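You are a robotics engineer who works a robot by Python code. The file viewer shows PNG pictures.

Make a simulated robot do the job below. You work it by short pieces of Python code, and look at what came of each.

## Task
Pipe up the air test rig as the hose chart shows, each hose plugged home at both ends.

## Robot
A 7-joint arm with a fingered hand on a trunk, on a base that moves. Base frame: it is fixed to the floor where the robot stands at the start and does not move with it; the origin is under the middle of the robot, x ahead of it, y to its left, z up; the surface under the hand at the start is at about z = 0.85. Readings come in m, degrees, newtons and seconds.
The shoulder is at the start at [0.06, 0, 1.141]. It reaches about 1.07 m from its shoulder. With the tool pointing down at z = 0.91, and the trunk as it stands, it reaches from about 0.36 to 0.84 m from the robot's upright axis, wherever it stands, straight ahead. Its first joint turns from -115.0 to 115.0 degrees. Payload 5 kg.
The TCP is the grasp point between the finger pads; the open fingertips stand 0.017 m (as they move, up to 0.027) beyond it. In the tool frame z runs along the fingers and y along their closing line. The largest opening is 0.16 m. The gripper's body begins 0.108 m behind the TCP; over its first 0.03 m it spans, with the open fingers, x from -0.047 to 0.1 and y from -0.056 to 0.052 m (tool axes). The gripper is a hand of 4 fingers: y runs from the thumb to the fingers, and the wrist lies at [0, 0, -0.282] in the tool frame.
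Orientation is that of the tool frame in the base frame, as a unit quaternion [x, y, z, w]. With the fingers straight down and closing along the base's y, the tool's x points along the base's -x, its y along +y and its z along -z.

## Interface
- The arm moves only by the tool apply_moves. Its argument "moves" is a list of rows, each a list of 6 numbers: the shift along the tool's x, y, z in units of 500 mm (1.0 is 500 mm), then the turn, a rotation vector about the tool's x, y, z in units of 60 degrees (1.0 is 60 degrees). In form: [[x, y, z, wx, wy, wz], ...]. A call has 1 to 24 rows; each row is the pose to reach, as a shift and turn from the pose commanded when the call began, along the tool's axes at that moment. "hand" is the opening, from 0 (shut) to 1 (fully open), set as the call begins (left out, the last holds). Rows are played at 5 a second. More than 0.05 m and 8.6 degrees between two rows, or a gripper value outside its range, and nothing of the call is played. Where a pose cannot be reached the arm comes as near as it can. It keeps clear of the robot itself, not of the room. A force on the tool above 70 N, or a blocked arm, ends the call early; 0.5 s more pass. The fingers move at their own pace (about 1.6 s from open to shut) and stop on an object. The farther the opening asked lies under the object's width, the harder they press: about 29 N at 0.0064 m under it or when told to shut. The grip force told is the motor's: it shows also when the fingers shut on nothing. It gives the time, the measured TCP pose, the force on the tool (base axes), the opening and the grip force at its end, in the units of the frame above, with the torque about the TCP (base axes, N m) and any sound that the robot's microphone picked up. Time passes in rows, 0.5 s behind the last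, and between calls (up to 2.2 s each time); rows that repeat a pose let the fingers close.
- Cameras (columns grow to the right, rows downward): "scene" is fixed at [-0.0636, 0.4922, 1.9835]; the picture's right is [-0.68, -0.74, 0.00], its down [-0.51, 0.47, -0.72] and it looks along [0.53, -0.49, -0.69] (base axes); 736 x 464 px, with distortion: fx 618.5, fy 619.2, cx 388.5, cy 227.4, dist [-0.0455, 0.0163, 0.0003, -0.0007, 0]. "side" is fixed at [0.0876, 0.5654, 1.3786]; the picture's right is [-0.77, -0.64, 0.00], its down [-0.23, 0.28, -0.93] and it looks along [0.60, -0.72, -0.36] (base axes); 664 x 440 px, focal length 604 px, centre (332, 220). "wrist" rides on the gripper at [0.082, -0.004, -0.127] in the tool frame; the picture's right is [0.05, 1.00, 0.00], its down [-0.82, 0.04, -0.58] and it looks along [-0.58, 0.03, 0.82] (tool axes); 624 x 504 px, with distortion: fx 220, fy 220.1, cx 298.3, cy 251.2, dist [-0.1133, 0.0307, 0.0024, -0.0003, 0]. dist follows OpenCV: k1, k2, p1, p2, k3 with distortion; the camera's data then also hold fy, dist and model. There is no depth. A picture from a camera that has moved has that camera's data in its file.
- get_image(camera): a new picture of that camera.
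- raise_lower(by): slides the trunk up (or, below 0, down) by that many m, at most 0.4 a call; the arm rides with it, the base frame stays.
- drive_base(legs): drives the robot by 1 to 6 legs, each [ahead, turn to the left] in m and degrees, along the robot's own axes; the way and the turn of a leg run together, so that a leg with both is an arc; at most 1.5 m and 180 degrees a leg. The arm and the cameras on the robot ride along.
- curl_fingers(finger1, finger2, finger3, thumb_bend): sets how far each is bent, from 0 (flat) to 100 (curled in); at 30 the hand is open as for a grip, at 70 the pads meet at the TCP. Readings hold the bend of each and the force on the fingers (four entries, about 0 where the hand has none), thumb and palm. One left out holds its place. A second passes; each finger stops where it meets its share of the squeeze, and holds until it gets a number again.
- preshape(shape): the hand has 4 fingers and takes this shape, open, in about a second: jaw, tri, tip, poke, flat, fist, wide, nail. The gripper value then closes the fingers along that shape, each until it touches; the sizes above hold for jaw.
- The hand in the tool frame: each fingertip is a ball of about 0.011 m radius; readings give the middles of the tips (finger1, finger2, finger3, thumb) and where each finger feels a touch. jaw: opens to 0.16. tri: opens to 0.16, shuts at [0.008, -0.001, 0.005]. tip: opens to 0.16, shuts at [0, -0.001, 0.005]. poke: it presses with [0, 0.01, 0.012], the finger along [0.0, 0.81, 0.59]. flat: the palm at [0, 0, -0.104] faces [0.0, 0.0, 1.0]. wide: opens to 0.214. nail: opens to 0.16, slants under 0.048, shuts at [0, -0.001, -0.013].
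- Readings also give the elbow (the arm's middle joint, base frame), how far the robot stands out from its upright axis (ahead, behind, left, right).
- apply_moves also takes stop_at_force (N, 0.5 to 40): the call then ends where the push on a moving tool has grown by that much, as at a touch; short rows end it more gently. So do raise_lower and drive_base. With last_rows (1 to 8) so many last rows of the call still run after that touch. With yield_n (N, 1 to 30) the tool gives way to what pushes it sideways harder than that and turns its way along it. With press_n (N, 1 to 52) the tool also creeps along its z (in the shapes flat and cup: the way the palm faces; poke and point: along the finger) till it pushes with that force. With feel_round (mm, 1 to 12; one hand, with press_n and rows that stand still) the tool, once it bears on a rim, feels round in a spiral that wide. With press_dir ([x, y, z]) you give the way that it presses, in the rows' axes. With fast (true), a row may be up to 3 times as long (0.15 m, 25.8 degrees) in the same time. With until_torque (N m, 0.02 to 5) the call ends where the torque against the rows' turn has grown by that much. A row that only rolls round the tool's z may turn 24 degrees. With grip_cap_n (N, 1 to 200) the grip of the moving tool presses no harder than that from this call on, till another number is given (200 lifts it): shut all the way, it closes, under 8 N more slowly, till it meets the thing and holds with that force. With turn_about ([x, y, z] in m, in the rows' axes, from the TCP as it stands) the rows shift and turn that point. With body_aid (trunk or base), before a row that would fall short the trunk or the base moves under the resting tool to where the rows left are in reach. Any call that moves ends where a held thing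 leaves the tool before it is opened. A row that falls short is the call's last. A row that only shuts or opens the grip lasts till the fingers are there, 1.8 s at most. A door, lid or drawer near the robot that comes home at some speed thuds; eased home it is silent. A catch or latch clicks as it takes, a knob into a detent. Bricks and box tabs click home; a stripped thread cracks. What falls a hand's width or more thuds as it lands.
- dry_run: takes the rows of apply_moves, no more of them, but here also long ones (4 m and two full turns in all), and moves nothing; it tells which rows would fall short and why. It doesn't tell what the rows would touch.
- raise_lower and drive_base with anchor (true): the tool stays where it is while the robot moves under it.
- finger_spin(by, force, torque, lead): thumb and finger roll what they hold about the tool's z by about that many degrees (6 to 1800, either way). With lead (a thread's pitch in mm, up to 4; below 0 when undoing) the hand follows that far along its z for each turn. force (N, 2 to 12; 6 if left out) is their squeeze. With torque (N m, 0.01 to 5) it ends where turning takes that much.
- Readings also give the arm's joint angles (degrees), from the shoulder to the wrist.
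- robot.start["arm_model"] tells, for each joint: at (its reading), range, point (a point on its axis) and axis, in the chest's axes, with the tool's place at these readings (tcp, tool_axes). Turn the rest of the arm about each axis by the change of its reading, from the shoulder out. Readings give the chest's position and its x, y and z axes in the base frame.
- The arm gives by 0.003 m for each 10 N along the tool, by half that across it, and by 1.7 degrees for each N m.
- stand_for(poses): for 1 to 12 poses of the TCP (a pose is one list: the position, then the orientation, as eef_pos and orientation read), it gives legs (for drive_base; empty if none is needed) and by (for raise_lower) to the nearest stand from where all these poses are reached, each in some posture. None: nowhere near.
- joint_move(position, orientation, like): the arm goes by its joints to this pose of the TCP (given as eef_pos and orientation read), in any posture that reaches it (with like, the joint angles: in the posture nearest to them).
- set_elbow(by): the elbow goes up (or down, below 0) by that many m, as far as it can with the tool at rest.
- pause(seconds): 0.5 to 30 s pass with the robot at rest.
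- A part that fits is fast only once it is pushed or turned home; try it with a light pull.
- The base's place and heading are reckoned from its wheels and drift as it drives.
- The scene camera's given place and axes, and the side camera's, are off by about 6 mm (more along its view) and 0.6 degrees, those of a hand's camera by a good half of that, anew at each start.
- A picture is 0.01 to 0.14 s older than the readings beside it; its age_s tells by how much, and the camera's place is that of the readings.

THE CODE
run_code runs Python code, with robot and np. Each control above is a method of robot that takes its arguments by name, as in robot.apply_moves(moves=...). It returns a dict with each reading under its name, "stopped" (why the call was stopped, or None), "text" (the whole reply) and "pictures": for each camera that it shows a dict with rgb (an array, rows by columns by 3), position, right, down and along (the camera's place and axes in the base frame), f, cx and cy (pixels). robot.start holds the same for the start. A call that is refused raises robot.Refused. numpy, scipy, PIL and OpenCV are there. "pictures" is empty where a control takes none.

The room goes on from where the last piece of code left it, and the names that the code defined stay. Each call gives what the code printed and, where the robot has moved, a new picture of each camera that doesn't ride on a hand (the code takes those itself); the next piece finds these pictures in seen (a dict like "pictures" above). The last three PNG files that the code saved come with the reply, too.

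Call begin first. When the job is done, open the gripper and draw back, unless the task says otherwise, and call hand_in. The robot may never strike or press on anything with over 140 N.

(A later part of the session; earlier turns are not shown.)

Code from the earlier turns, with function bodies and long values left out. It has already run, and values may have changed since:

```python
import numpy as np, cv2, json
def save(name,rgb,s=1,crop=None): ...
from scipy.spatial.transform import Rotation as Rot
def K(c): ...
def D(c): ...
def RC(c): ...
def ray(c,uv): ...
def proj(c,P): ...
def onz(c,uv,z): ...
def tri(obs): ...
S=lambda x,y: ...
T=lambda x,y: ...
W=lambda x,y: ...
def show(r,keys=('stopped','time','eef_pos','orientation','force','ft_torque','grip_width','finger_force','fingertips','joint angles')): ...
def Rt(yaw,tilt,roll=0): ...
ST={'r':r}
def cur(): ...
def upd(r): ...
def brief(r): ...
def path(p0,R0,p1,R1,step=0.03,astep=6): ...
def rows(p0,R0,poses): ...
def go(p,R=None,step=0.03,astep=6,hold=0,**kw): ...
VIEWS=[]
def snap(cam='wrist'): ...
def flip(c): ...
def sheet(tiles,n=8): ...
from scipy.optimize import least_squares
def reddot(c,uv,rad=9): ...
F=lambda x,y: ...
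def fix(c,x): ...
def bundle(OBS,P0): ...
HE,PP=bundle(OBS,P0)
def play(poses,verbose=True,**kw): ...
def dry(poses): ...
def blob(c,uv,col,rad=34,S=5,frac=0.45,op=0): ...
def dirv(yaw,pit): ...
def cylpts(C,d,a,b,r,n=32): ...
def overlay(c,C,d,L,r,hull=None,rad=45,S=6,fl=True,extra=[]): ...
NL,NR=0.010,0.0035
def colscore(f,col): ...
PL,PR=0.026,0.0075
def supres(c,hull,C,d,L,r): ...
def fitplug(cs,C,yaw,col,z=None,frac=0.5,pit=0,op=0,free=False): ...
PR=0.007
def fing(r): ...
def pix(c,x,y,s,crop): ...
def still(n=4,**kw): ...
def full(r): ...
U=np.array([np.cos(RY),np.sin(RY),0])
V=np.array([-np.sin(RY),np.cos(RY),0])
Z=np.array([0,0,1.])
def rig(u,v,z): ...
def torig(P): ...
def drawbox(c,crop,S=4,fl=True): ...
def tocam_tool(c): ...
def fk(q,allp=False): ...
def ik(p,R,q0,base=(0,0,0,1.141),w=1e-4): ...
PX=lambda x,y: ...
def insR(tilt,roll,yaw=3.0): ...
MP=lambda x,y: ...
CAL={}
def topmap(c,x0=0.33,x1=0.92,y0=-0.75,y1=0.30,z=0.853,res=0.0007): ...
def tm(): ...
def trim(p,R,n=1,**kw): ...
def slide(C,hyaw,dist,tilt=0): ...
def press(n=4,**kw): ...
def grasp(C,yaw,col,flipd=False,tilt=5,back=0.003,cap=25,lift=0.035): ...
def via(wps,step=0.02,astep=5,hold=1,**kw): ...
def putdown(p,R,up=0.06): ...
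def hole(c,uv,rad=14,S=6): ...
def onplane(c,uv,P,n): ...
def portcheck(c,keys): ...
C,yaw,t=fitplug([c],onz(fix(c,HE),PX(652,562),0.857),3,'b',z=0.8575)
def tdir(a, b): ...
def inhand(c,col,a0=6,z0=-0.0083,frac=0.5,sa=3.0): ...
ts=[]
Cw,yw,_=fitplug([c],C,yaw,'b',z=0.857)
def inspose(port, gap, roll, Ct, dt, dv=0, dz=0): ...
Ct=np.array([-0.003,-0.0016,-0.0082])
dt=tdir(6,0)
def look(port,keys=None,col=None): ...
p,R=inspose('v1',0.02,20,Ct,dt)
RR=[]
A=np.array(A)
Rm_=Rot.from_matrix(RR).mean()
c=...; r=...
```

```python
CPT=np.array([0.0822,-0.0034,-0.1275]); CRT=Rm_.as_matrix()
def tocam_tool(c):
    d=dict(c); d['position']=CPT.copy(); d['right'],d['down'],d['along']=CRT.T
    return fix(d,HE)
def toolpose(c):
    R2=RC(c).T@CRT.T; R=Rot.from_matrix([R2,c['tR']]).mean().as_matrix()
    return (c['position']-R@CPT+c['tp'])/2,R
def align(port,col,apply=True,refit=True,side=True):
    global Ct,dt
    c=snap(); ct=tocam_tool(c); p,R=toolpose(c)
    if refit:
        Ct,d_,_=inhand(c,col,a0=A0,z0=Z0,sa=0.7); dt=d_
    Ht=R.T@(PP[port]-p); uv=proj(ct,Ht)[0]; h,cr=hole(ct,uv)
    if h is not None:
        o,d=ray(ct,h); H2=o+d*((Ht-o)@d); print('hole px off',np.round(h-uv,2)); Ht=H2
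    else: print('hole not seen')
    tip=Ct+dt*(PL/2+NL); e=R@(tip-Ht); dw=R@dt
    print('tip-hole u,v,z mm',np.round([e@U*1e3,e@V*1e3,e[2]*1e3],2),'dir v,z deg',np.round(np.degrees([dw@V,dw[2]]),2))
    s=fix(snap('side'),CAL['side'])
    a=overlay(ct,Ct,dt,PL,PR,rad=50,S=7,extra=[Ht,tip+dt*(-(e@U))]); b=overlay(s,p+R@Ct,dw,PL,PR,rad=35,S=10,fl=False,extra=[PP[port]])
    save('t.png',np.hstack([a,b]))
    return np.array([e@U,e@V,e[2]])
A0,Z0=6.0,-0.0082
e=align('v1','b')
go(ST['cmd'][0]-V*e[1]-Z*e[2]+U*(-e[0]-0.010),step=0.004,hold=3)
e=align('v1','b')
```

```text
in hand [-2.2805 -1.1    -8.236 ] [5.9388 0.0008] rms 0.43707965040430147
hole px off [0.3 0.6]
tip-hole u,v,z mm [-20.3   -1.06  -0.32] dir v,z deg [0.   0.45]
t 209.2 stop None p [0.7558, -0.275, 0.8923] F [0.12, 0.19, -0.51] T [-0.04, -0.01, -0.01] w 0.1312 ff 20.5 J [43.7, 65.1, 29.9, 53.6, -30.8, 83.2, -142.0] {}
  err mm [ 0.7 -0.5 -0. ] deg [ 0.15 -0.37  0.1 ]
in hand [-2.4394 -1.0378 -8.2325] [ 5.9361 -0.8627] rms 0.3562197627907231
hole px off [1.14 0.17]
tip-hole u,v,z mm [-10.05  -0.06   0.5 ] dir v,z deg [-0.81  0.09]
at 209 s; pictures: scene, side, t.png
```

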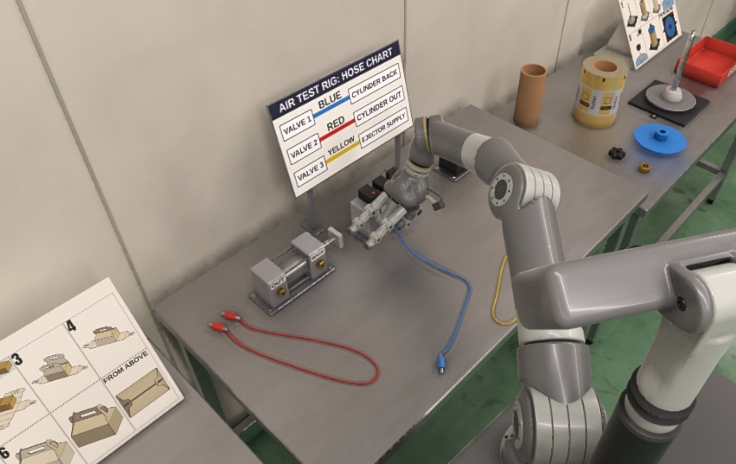

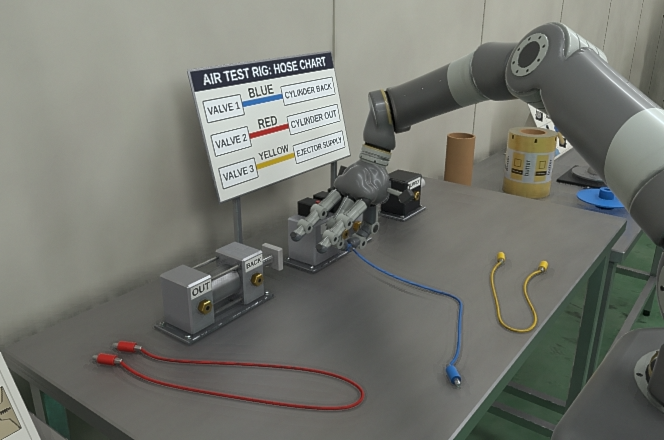

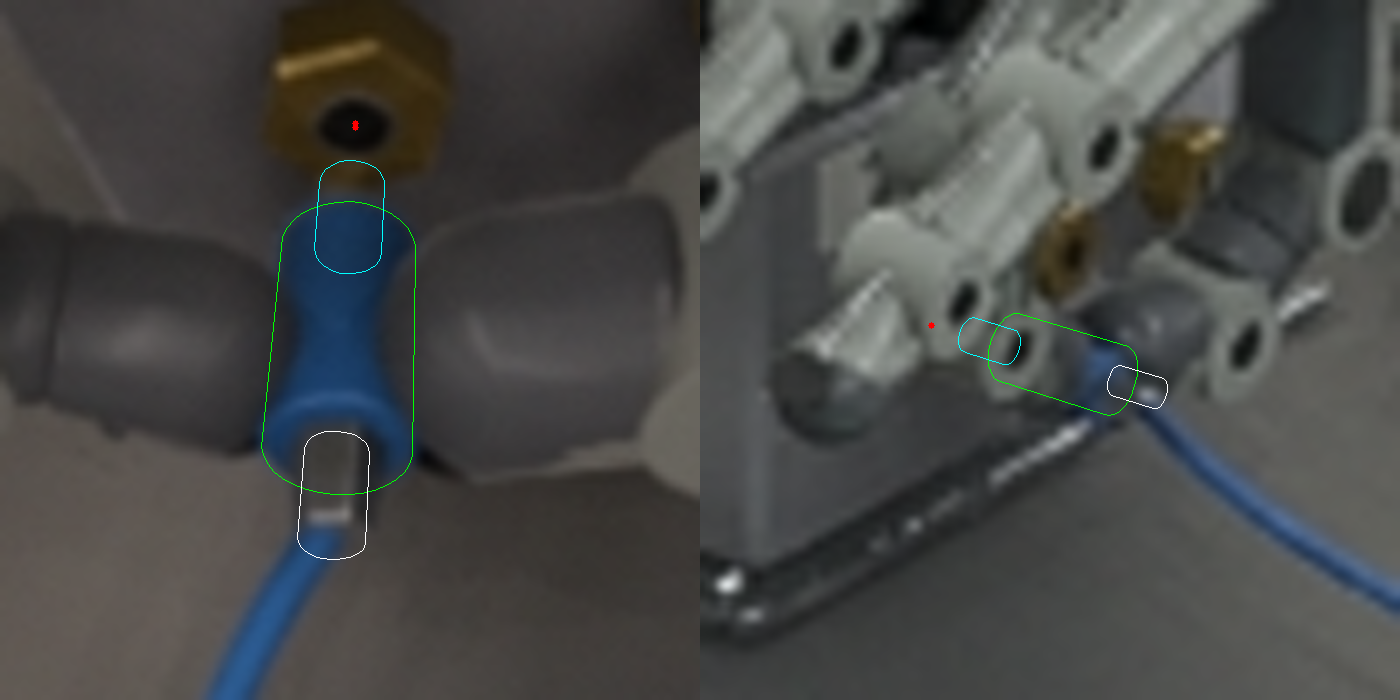

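```python
def tipu(port):
    p,R=cur(); e=p+R@(Ct+dt*(PL/2+NL))-PP[port]; return np.round([e@U*1e3,e@V*1e3,e[2]*1e3],1)
def push(port,dist,f=4,step=0.001):
    p0,R0=ST['cmd']; ps=path(p0,R0,p0+U*dist,R0,step)
    r=upd(robot.apply_moves(moves=rows(p0,R0,ps),stop_at_force=f))
    if r['stopped']:
        p,R=cur(); ST['cmd']=(p0+U*((p-p0)@U),R0)
    else: ST['cmd']=ps[-1]
    print([l for l in r['text'].split('\n') if not any(l.startswith(k) for k in ('orient','shape','bend','fingertips','joint','elbow','trunk','robot x','stands','chest','grip_w'))]); print('tip',tipu(port))
    return r
def pic(name='a.png'):
    c=snap(); s=snap('side'); p,R=cur(); uv=proj(fix(s,CAL['side']),p+R@Ct)[0].astype(int)
    a=cv2.resize(flip(c)[195:295,282:382],None,fx=7,fy=7,interpolation=cv2.INTER_CUBIC)
    b=cv2.resize(s['rgb'][uv[1]-35:uv[1]+35,uv[0]-35:uv[0]+35],None,fx=10,fy=10,interpolation=cv2.INTER_CUBIC)
    save(name,np.hstack([a,b])); return c
ST['cmd']=(ST['cmd'][0]-Z*0.0002,ST['cmd'][1])
r=push('v1',0.018,4); pic();
```

```text
['time: 212.4', 'eef_pos: [0.7651, -0.2756, 0.8925]', 'force: [-0.6, -0.3, 1.5]', 'ft_torque: [0.04, -0.03, -0.04]', 'finger_force: 21.0', 'finger forces: [0.2, 20.6, 0.1, 0.0, 21.4, 0.1]', 'touch: [-, [-0.0004, 0.0053, -0.0095], -, [-0.0001, -0.0094, -0.0109]]', "stopped in row 13: the force on the tool changed by as much as was asked; the commanded pose now lies on the row's line, as far along as the tool got"]
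tip [-0.4 -0.4  0.7]
at 212 s; pictures: scene, side, a.png
```

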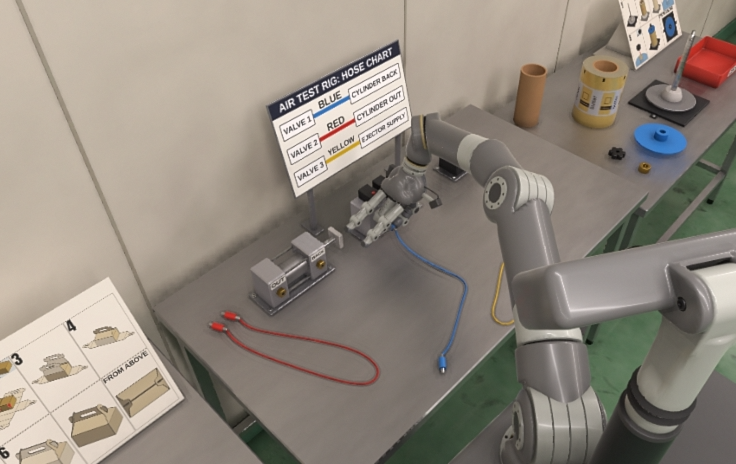

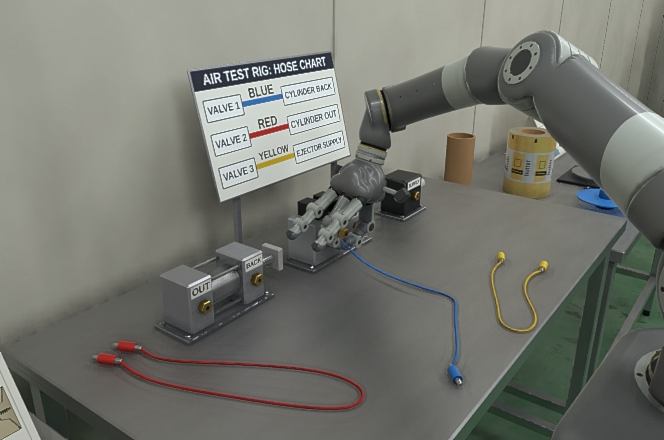

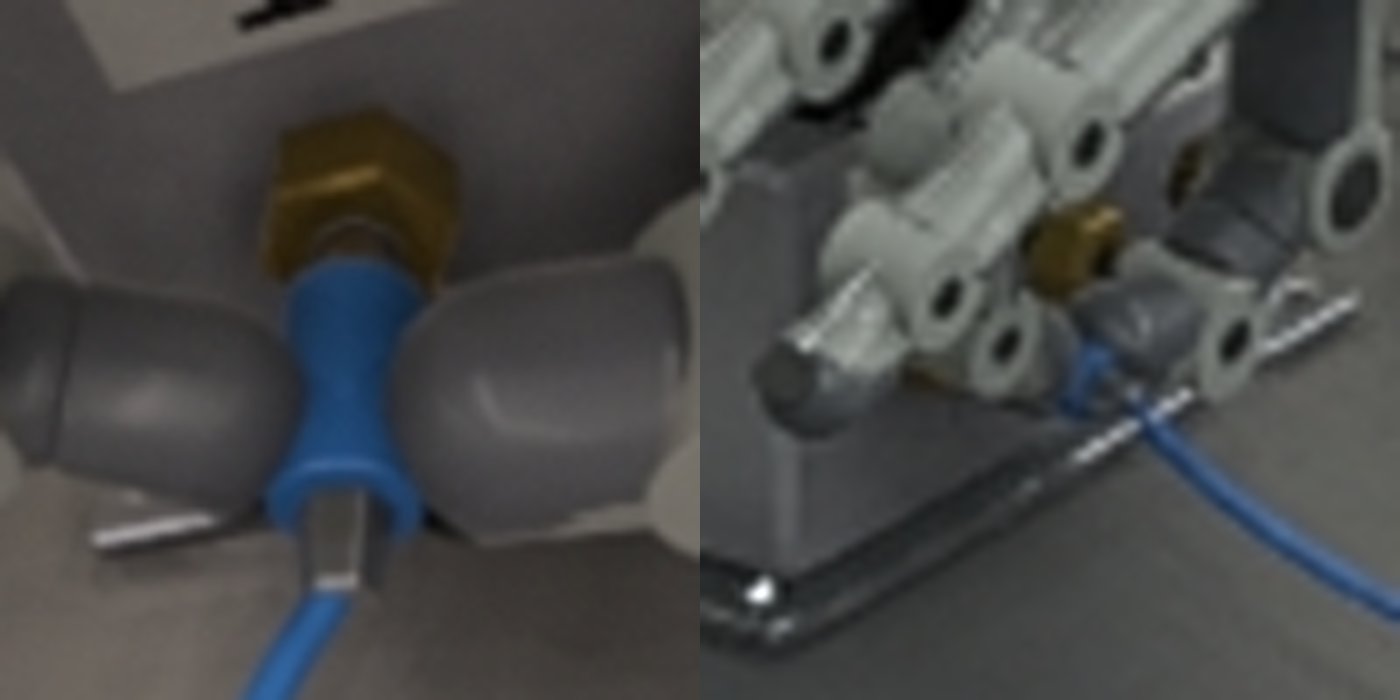

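```python
def txt(r): print([l for l in r['text'].split('\n') if not any(l.startswith(k) for k in ('orient','shape','bend','fingertips','joint','elbow','trunk','robot x','stands','chest','grip_w'))])
def pressU(port,n,f,**kw):
    p0,R0=ST['cmd']
    r=upd(robot.apply_moves(moves=[[0]*6]*n,press_n=f,press_dir=list(map(float,R0.T@U)),**kw))
    p,R=cur(); ST['cmd']=(p0+U*((p-p0)@U),R0) if 'feel_round' not in kw else (p,R0)
    txt(r); print('tip',tipu(port)); return r
r=pressU('v1',8,4); pic();
```

```text
['time: 214.1', 'eef_pos: [0.7654, -0.2755, 0.8922]', 'force: [-2.5, -1.1, 1.5]', 'mean force: [-3.39, -0.79, 0.53]', 'ft_torque: [-0.05, -0.03, -0.04]', 'finger_force: 20.9', 'finger forces: [0.0, 20.5, 0.1, 0.1, 21.5, 0.1]', 'touch: [-, [-0.0001, 0.0054, -0.0099], -, [-0.0003, -0.0096, -0.0114]]']
tip [-0.1 -0.3  0.4]
at 214 s; pictures: scene, side, a.png
```

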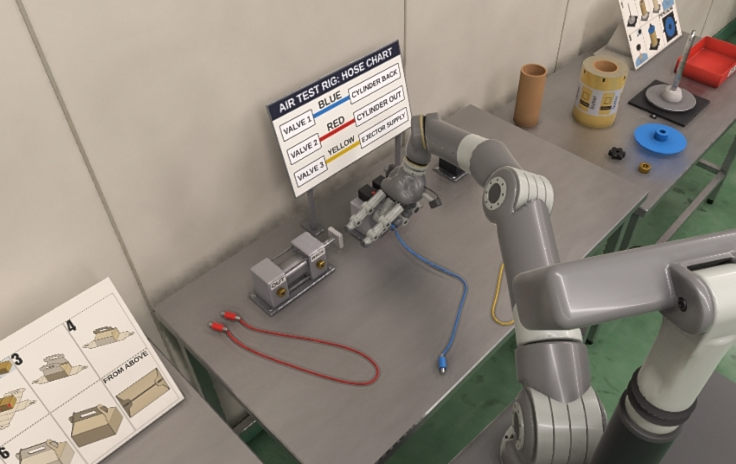

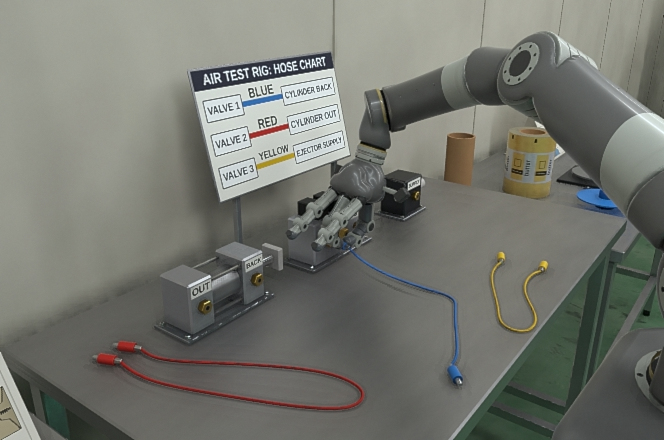

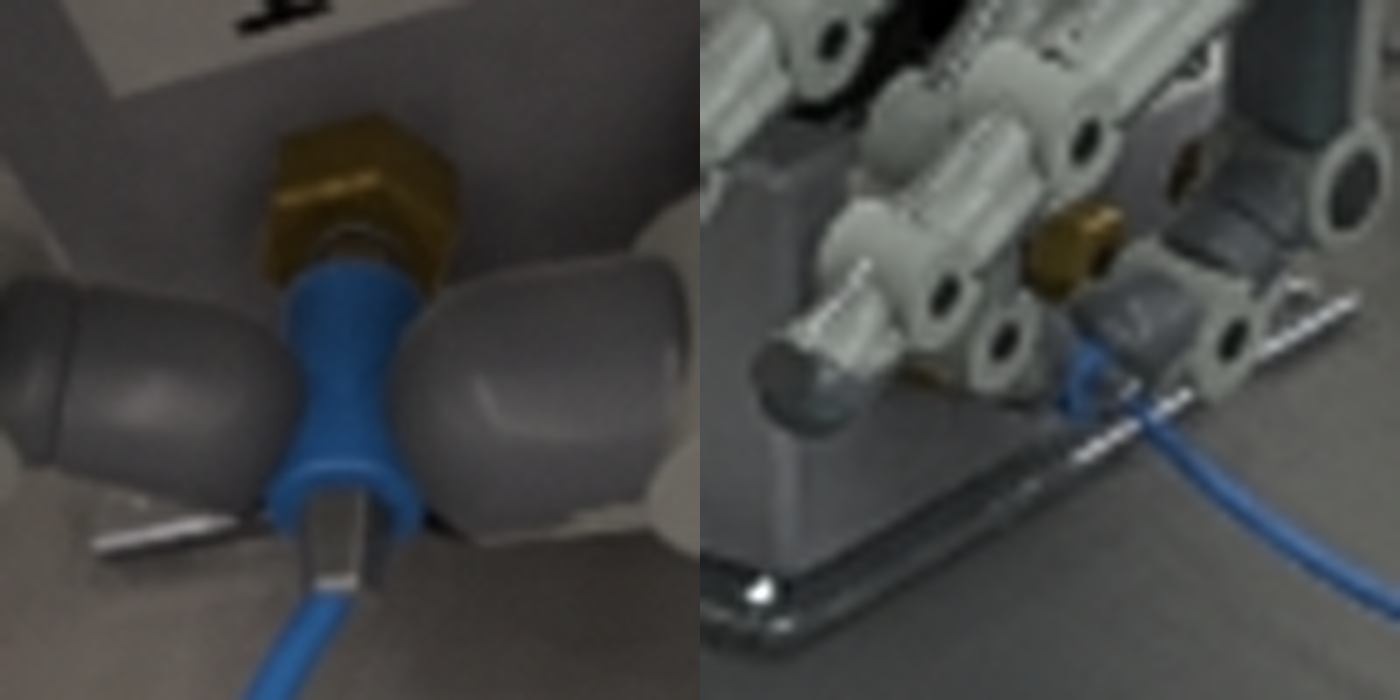

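```python
r=pressU('v1',6,12,feel_round=3); pic();
```

```text
['time: 230.8', 'eef_pos: [0.7691, -0.2767, 0.8941]', 'force: [-0.9, 1.1, 1.7]', 'mean force: [-5.46, 0.06, 0.19]', 'ft_torque: [-0.08, -0.07, 0.0]', 'finger_force: 21.9', 'finger forces: [0.0, 23.3, 0.0, 0.0, 20.8, 0.0]', 'touch: [-, [-0.0003, 0.006, -0.0101], -, [0.0009, -0.0088, -0.0106]]', 'the tool went since the first touch: [0.0032, -0.0016, -0.0001]']
tip [ 3.5 -1.4  2.7]
at 231 s; pictures: scene, side, a.png
```

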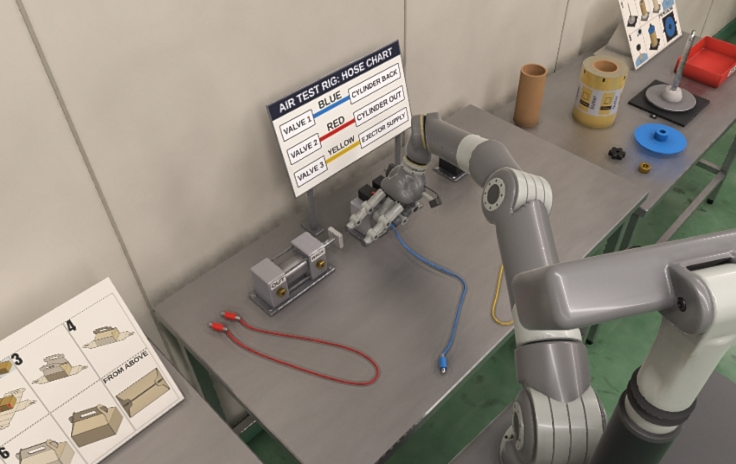

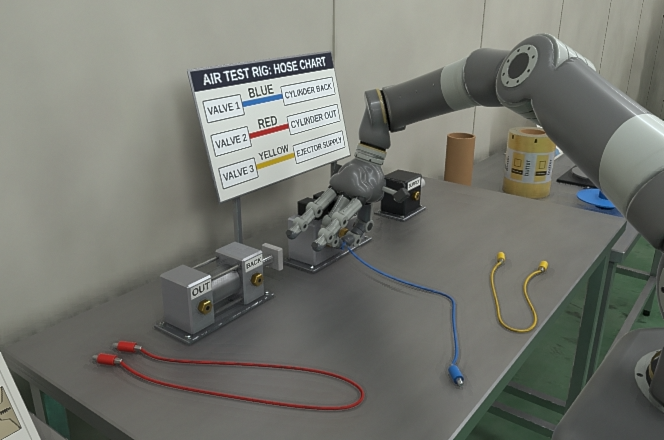

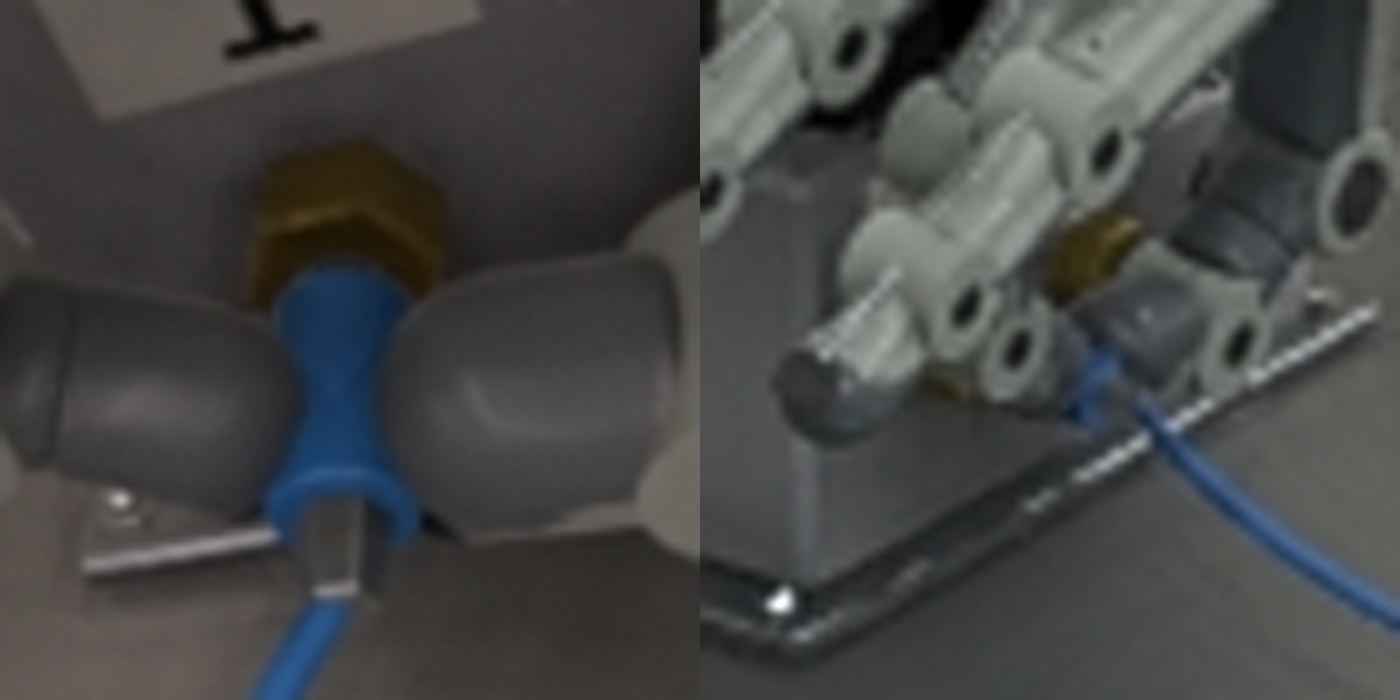

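```python
r=upd(robot.pause(seconds=1.0)); txt(r)
go(ST['cmd'][0]+V*0.0008,hold=5)
r=push('v1',0.006,8); pic();
```

```text
['time: 231.8', 'eef_pos: [0.769, -0.2766, 0.8941]', 'force: [-0.7, 1.1, 2.4]', 'mean force: [-1.14, 1.32, 1.72]', 'ft_torque: [-0.03, -0.06, 0.07]', 'finger_force: 22.5', 'finger forces: [0.0, 23.7, 0.0, 0.1, 21.0, 0.0]', 'touch: [-, [0.0003, 0.0052, -0.01], -, [0.0012, -0.0077, -0.0108]]']
t 233.0 stop None p [0.7691, -0.2765, 0.894] F [-2.29, 0.47, 2.65] T [-0.02, -0.05, 0.04] w 0.1306 ff 22.1 J [42.0, 67.3, 29.3, 48.6, -31.2, 85.6, -143.9] {}
  err mm [ 0.  -0.6 -0.1] deg [ 0.27 -1.03  0.57]
['time: 234.5', 'eef_pos: [0.7692, -0.2763, 0.8938]', 'force: [-4.3, 0.3, 3.1]', 'ft_torque: [-0.01, -0.08, 0.0]', 'finger_force: 22.3', 'finger forces: [0.0, 23.6, 0.1, 0.0, 21.9, 0.0]', 'touch: [-, [-0.0002, 0.006, -0.0099], -, [-0.0001, -0.0086, -0.0116]]', "stopped in row 5: the force on the tool changed by as much as was asked; the commanded pose now lies on the row's line, as far along as the tool got"]
tip [ 3.6 -1.1  2.4]
at 235 s; pictures: scene, side, a.png
```

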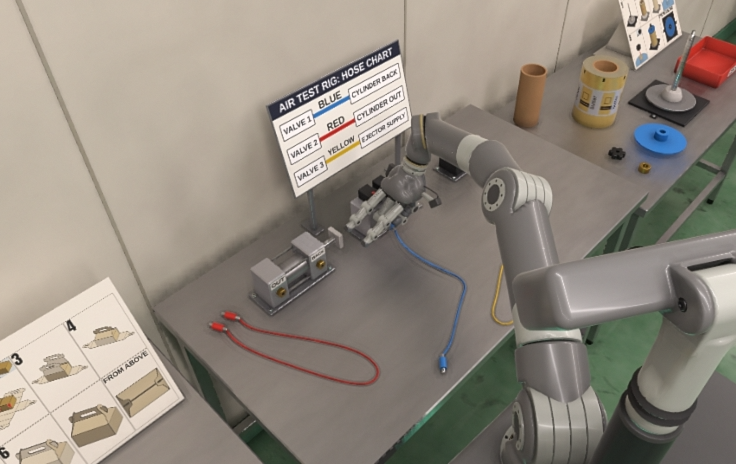

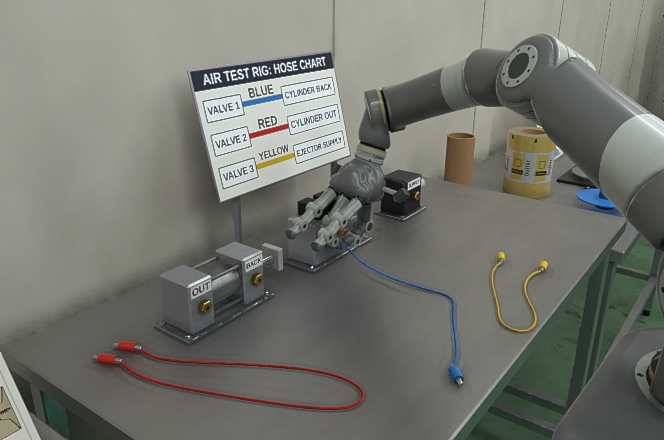

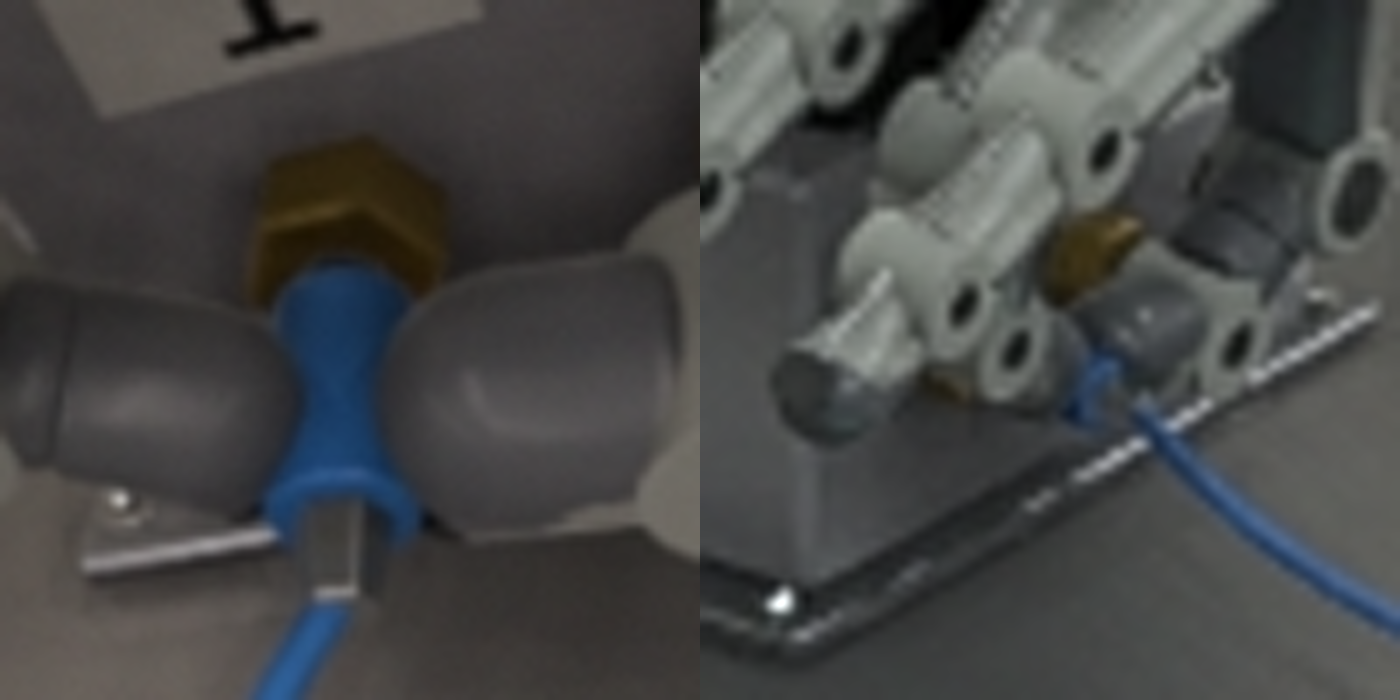

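```python
def shift(du=0,dv=0,dz=0,n=6,port=None,**kw):
    p0,R0=ST['cmd']; p1=p0+(U*du+V*dv+Z*dz)*1e-3
    r=upd(robot.apply_moves(moves=rows(p0,R0,[(p1,R0)]*n),**kw)); ST['cmd']=(p1,R0)
    if r['stopped']: print(r['stopped']); ST['cmd']=cur()
    F=np.array(r.get('mean force',r['force'])); F=np.array([F@U,F@V,F[2]])
    extra=[l for l in r['text'].split('\n') if 'sound' in l or 'hear' in l or 'click' in l]
    print('shift',np.round([du,dv,dz],2),'F uvz',np.round(F,2),'tip',tipu(port) if port else '',r['finger forces'],extra); return F
F=shift(0,0,0,port='v1')
for i in range(3):
    F=shift(0,np.clip(F[1]*0.3,-.8,.8),np.clip(F[2]*0.3,-.8,.8),port='v1')
pic();
```

```text
shift [0 0 0] F uvz [-4.22  0.46  3.15] tip [ 3.6 -1.1  2.4] [0.0, 23.5, 0.1, 0.0, 21.7, 0.1] []
shift [0.   0.14 0.8 ] F uvz [-4.05 -0.55  1.5 ] tip [ 3.5 -1.   2.5] [0.0, 22.7, 0.0, 0.1, 22.1, 0.1] []
shift [ 0.   -0.16  0.45] F uvz [-4.67 -0.66  1.5 ] tip [ 3.6 -1.   2.5] [0.1, 22.7, 0.1, 0.0, 22.3, 0.0] []
shift [ 0.   -0.2   0.45] F uvz [-4.87  0.75  0.54] tip [ 3.6 -1.2  3. ] [0.1, 22.8, 0.0, 0.0, 21.3, 0.0] []
at 240 s; pictures: scene, side, a.png
```

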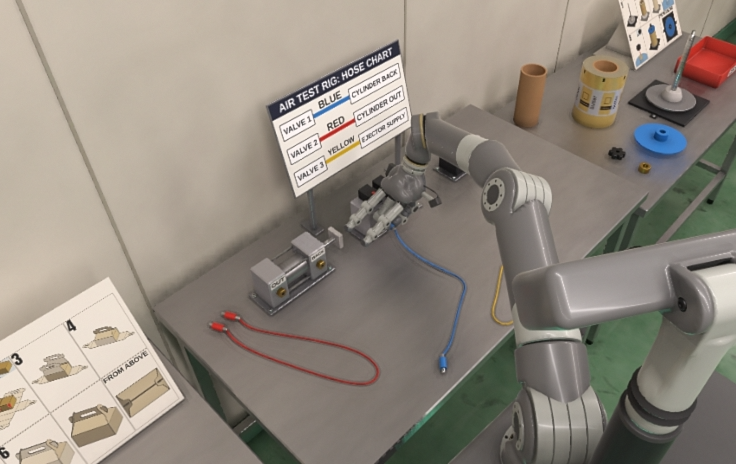

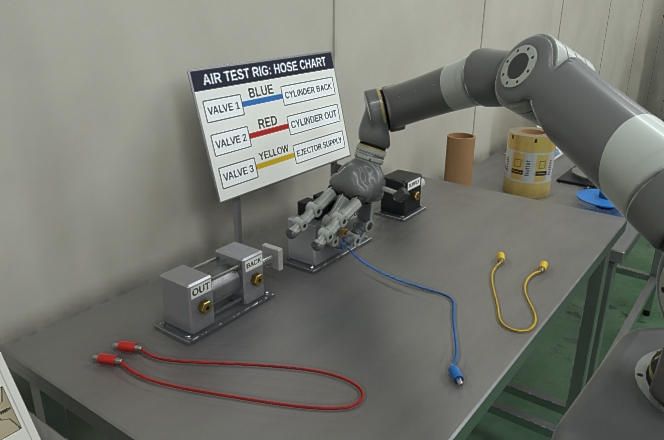

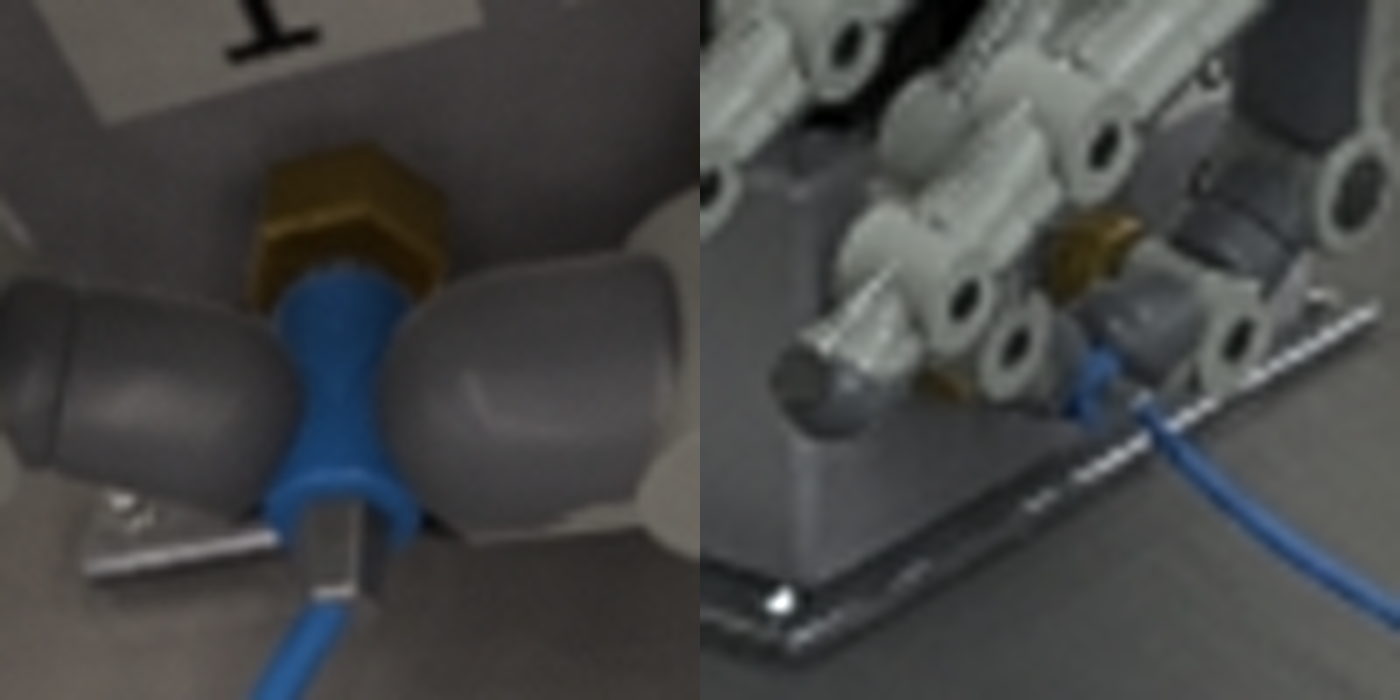

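```python
for i in range(6):
    F=shift(1.0,np.clip(F[1]*0.15,-.4,.4),np.clip(F[2]*0.15,-.4,.4),n=4,port='v1')
    if F[0]<-18: break
pic();
```

```text
shift [1.   0.11 0.08] F uvz [-6.46  0.79  0.03] tip [ 3.7 -1.2  3.1] [0.1, 22.7, 0.0, 0.0, 21.7, 0.1] []
shift [1.   0.12 0.  ] F uvz [-10.33   1.02   1.77] tip [ 4.  -1.3  3. ] [0.0, 23.5, 0.1, 0.0, 21.3, 0.0] []
shift [1.   0.15 0.27] F uvz [-12.32   0.6    0.44] tip [ 5.7 -1.9  1.1] [0.1, 23.5, 0.1, 0.0, 21.9, 0.1] []
shift [1.   0.09 0.07] F uvz [-12.41   0.47   0.74] tip [ 5.7 -1.9  1.1] [0.0, 23.4, 0.0, 0.1, 22.1, 0.0] []
shift [1.   0.07 0.11] F uvz [-15.19   0.59   0.86] tip [ 5.4 -0.6  1.8] [0.1, 24.1, 0.0, 0.0, 22.2, 0.0] []
shift [1.   0.09 0.13] F uvz [-12.07  -0.06   0.27] tip [ 8.  -0.   2.6] [0.0, 23.5, 0.0, 0.0, 22.9, 0.0] []
at 245 s; pictures: scene, side, a.png
```

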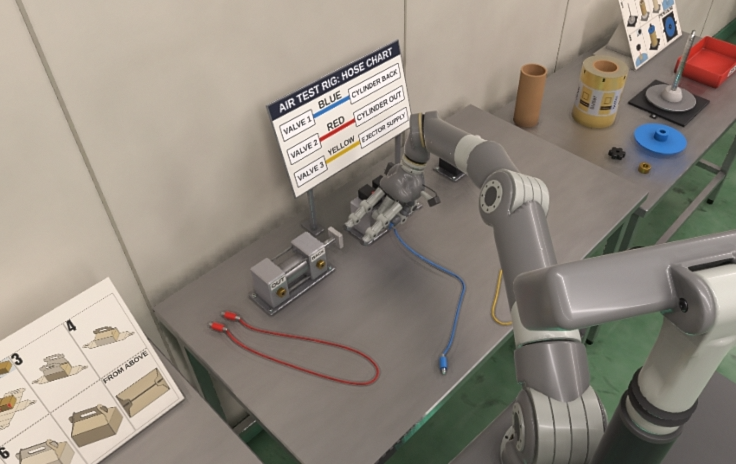

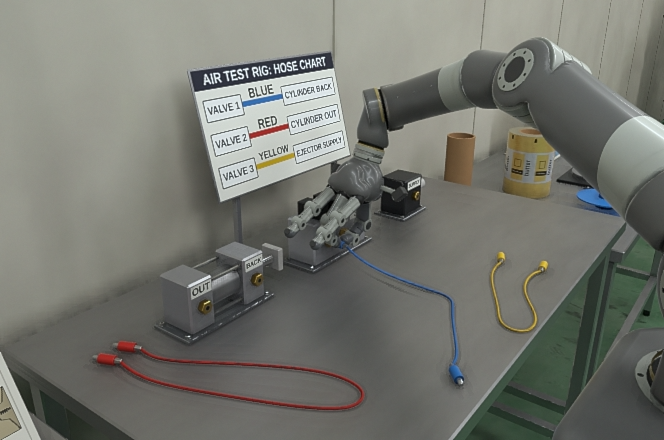

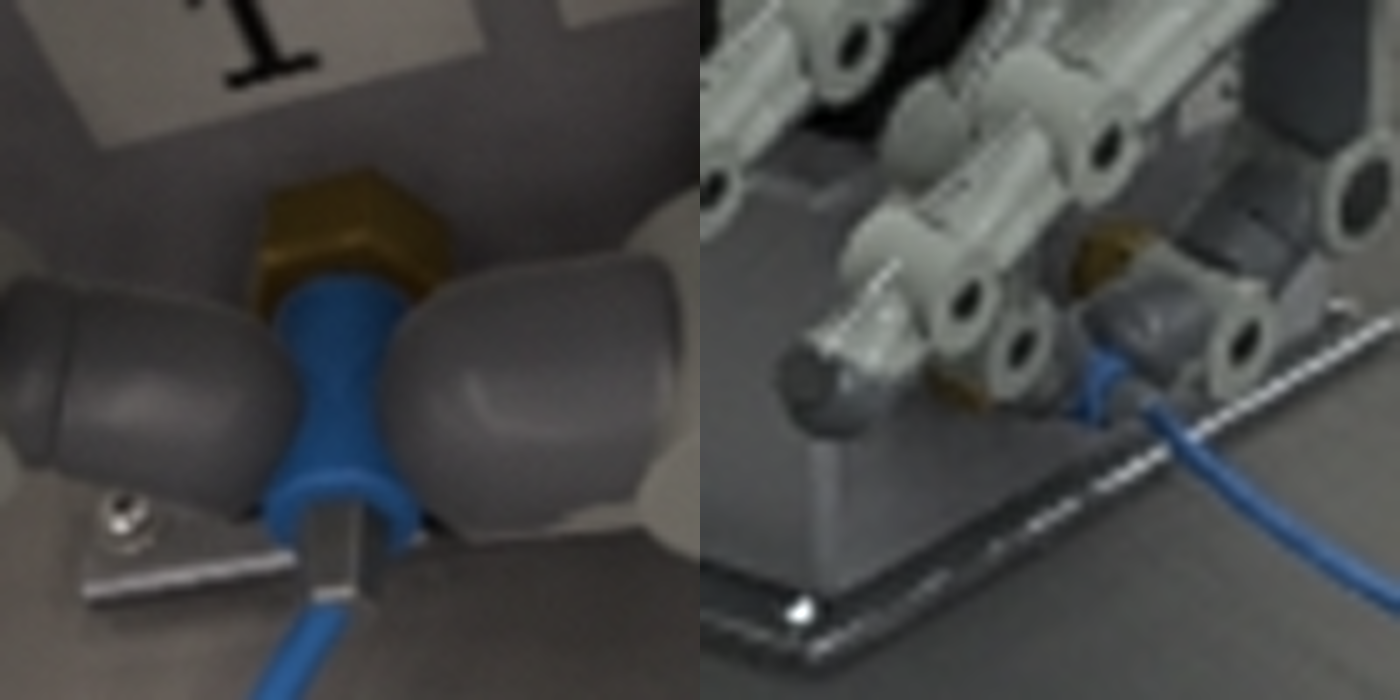

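```python
for i in range(8):
    F=shift(1.0,np.clip(F[1]*0.15,-.4,.4),np.clip(F[2]*0.15,-.4,.4),n=4,port='v1')
    if F[0]<-21: break
txt(ST['r']); pic();
```

```text
shift [ 1.   -0.01  0.04] F uvz [-12.06  -0.19   0.03] tip [8.2 0.1 2.6] [0.1, 23.5, 0.1, 0.0, 23.0, 0.0] ['heard: snap']
shift [ 1.   -0.03  0.  ] F uvz [-13.45  -0.51   0.99] tip [ 9.2 -0.5  2.8] [0.0, 23.6, 0.1, 0.0, 22.9, 0.0] []
shift [ 1.   -0.08  0.15] F uvz [-15.73   1.45   1.11] tip [ 9.3 -0.5  2.8] [0.0, 24.1, 0.0, 0.1, 22.2, 0.1] []
shift [1.   0.22 0.17] F uvz [-17.64   0.74   1.12] tip [ 9.5 -0.6  2.8] [0.0, 24.2, 0.1, 0.1, 22.6, 0.1] []
shift [1.   0.11 0.17] F uvz [-21.78   1.25   1.2 ] tip [10.5 -1.8  2.6] [0.0, 24.7, 0.0, 0.0, 22.8, 0.0] []
['time: 249.6', 'eef_pos: [0.7761, -0.2766, 0.8941]', 'force: [-20.7, 0.8, 1.3]', 'mean force: [-21.82, 0.11, 1.2]', 'ft_torque: [-0.03, -0.14, -0.1]', 'finger_force: 23.9', 'finger forces: [0.0, 24.7, 0.0, 0.0, 22.8, 0.0]', 'touch: [-, [-0.0001, 0.0043, -0.0089], -, [-0.0005, -0.0082, -0.009]]']
at 250 s; pictures: scene, side, a.png
```

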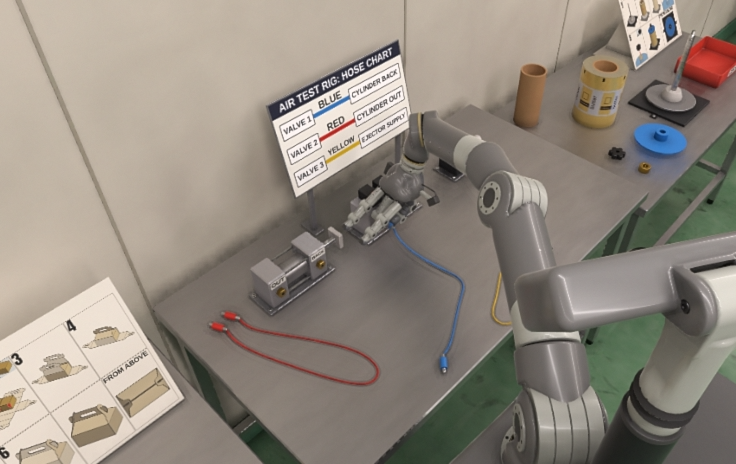

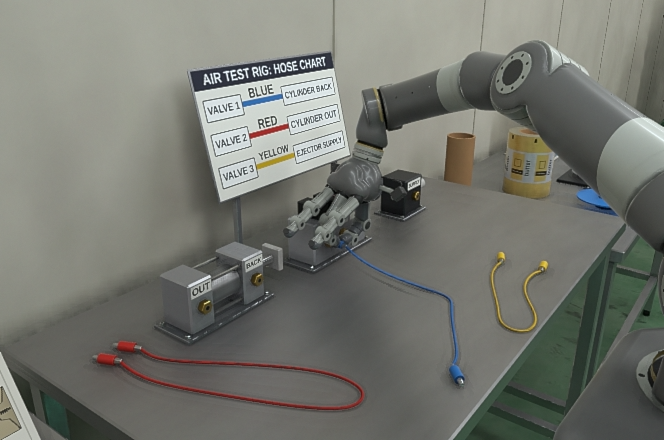

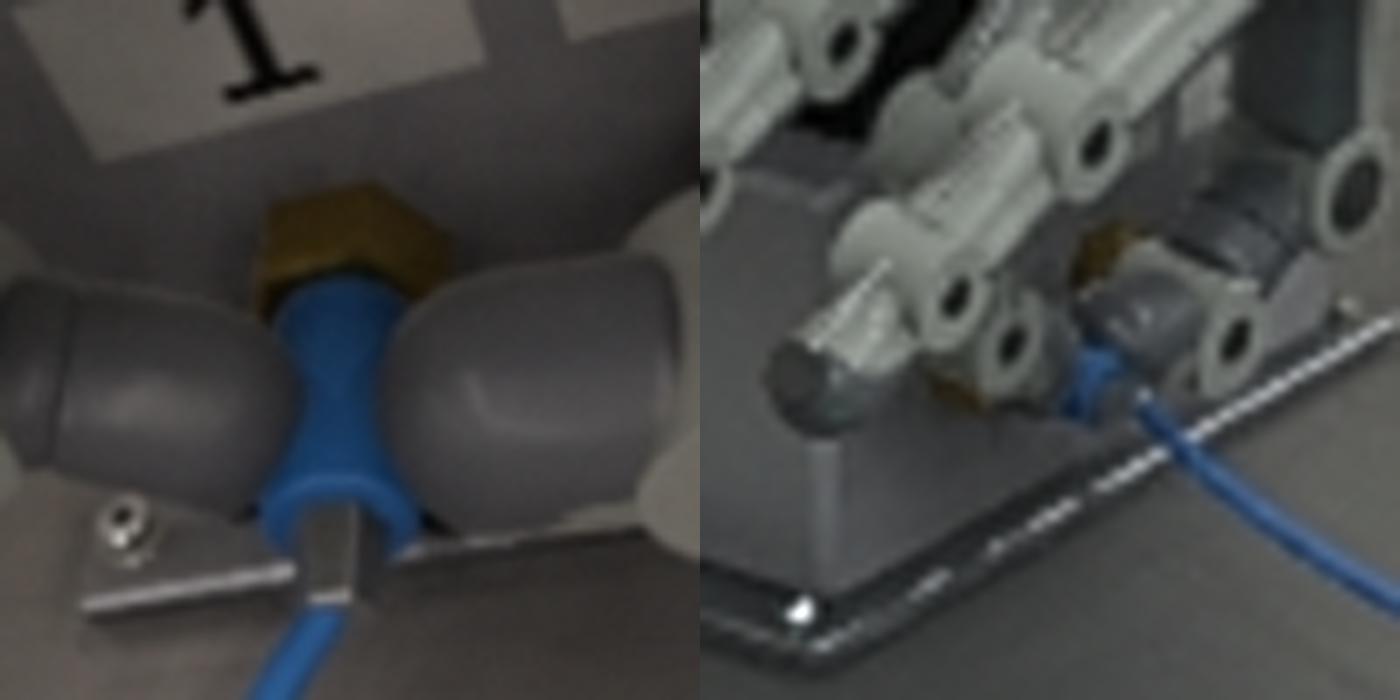

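```python
def unload(F,port,target=0,tol=1.2,n=10):
    for i in range(n):
        if abs(F[0]-target)<tol and abs(F[1])<1.5 and abs(F[2])<1.5: break
        F=shift(np.clip((F[0]-target)*0.3,-2.5,2.5),np.clip(F[1]*0.2,-.5,.5),np.clip(F[2]*0.2,-.5,.5),n=4,port=port)
    return F
F=unload(F,'v1'); F=unload(F,'v1',target=4,n=3); pic('b.png'); F=unload(F,'v1')
r=upd(robot.apply_moves(moves=[[0]*6]*4,hand=0.16)); txt(r); pic()
```

```text
shift [-2.5   0.25  0.24] F uvz [-14.24  -0.15   0.7 ] tip [10.3 -1.7  2.7] [0.0, 23.8, 0.1, 0.1, 23.9, 0.1] []
shift [-2.5  -0.03  0.14] F uvz [-8.75 -0.84  0.29] tip [10.1 -1.6  2.8] [0.1, 22.8, 0.0, 0.1, 24.5, 0.1] []
shift [-2.5  -0.17  0.06] F uvz [-1.17 -2.57 -1.28] tip [ 8.5 -0.8  3.3] [0.1, 20.8, 0.0, 0.0, 24.7, 0.0] []
shift [-0.35 -0.5  -0.26] F uvz [ 1.65 -2.64 -1.23] tip [ 8.3 -0.7  3.4] [0.1, 20.3, 0.0, 0.0, 24.3, 0.0] []
shift [ 0.5  -0.5  -0.25] F uvz [-0.07 -0.97 -1.83] tip [ 8.3 -0.8  3.3] [0.0, 20.6, 0.1, 0.0, 23.5, 0.1] []
shift [-0.02 -0.19 -0.37] F uvz [-0.33 -0.04 -0.63] tip [ 8.4 -0.8  3.3] [0.0, 21.2, 0.0, 0.0, 22.7, 0.1] []
shift [-1.3  -0.01 -0.13] F uvz [ 3.31 -0.48 -0.6 ] tip [ 8.2 -0.8  3.3] [0.1, 21.0, 0.1, 0.0, 22.8, 0.0] []
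shift [ 0.99 -0.1  -0.12] F uvz [0.8  0.25 0.22] tip [ 8.3 -0.9  3.3] [0.0, 21.3, 0.0, 0.0, 22.2, 0.0] []
['time: 258.6', 'eef_pos: [0.7738, -0.276, 0.8947]', 'force: [-1.3, -0.6, 0.4]', 'mean force: [0.01, -0.24, 0.4]', 'ft_torque: [-0.01, -0.01, -0.01]', 'finger_force: 0.1', 'finger forces: [0.1, 0.2, 0.1, 0.0, 0.0, 0.0]']
at 259 s; pictures: scene, side, b.png, a.png
```

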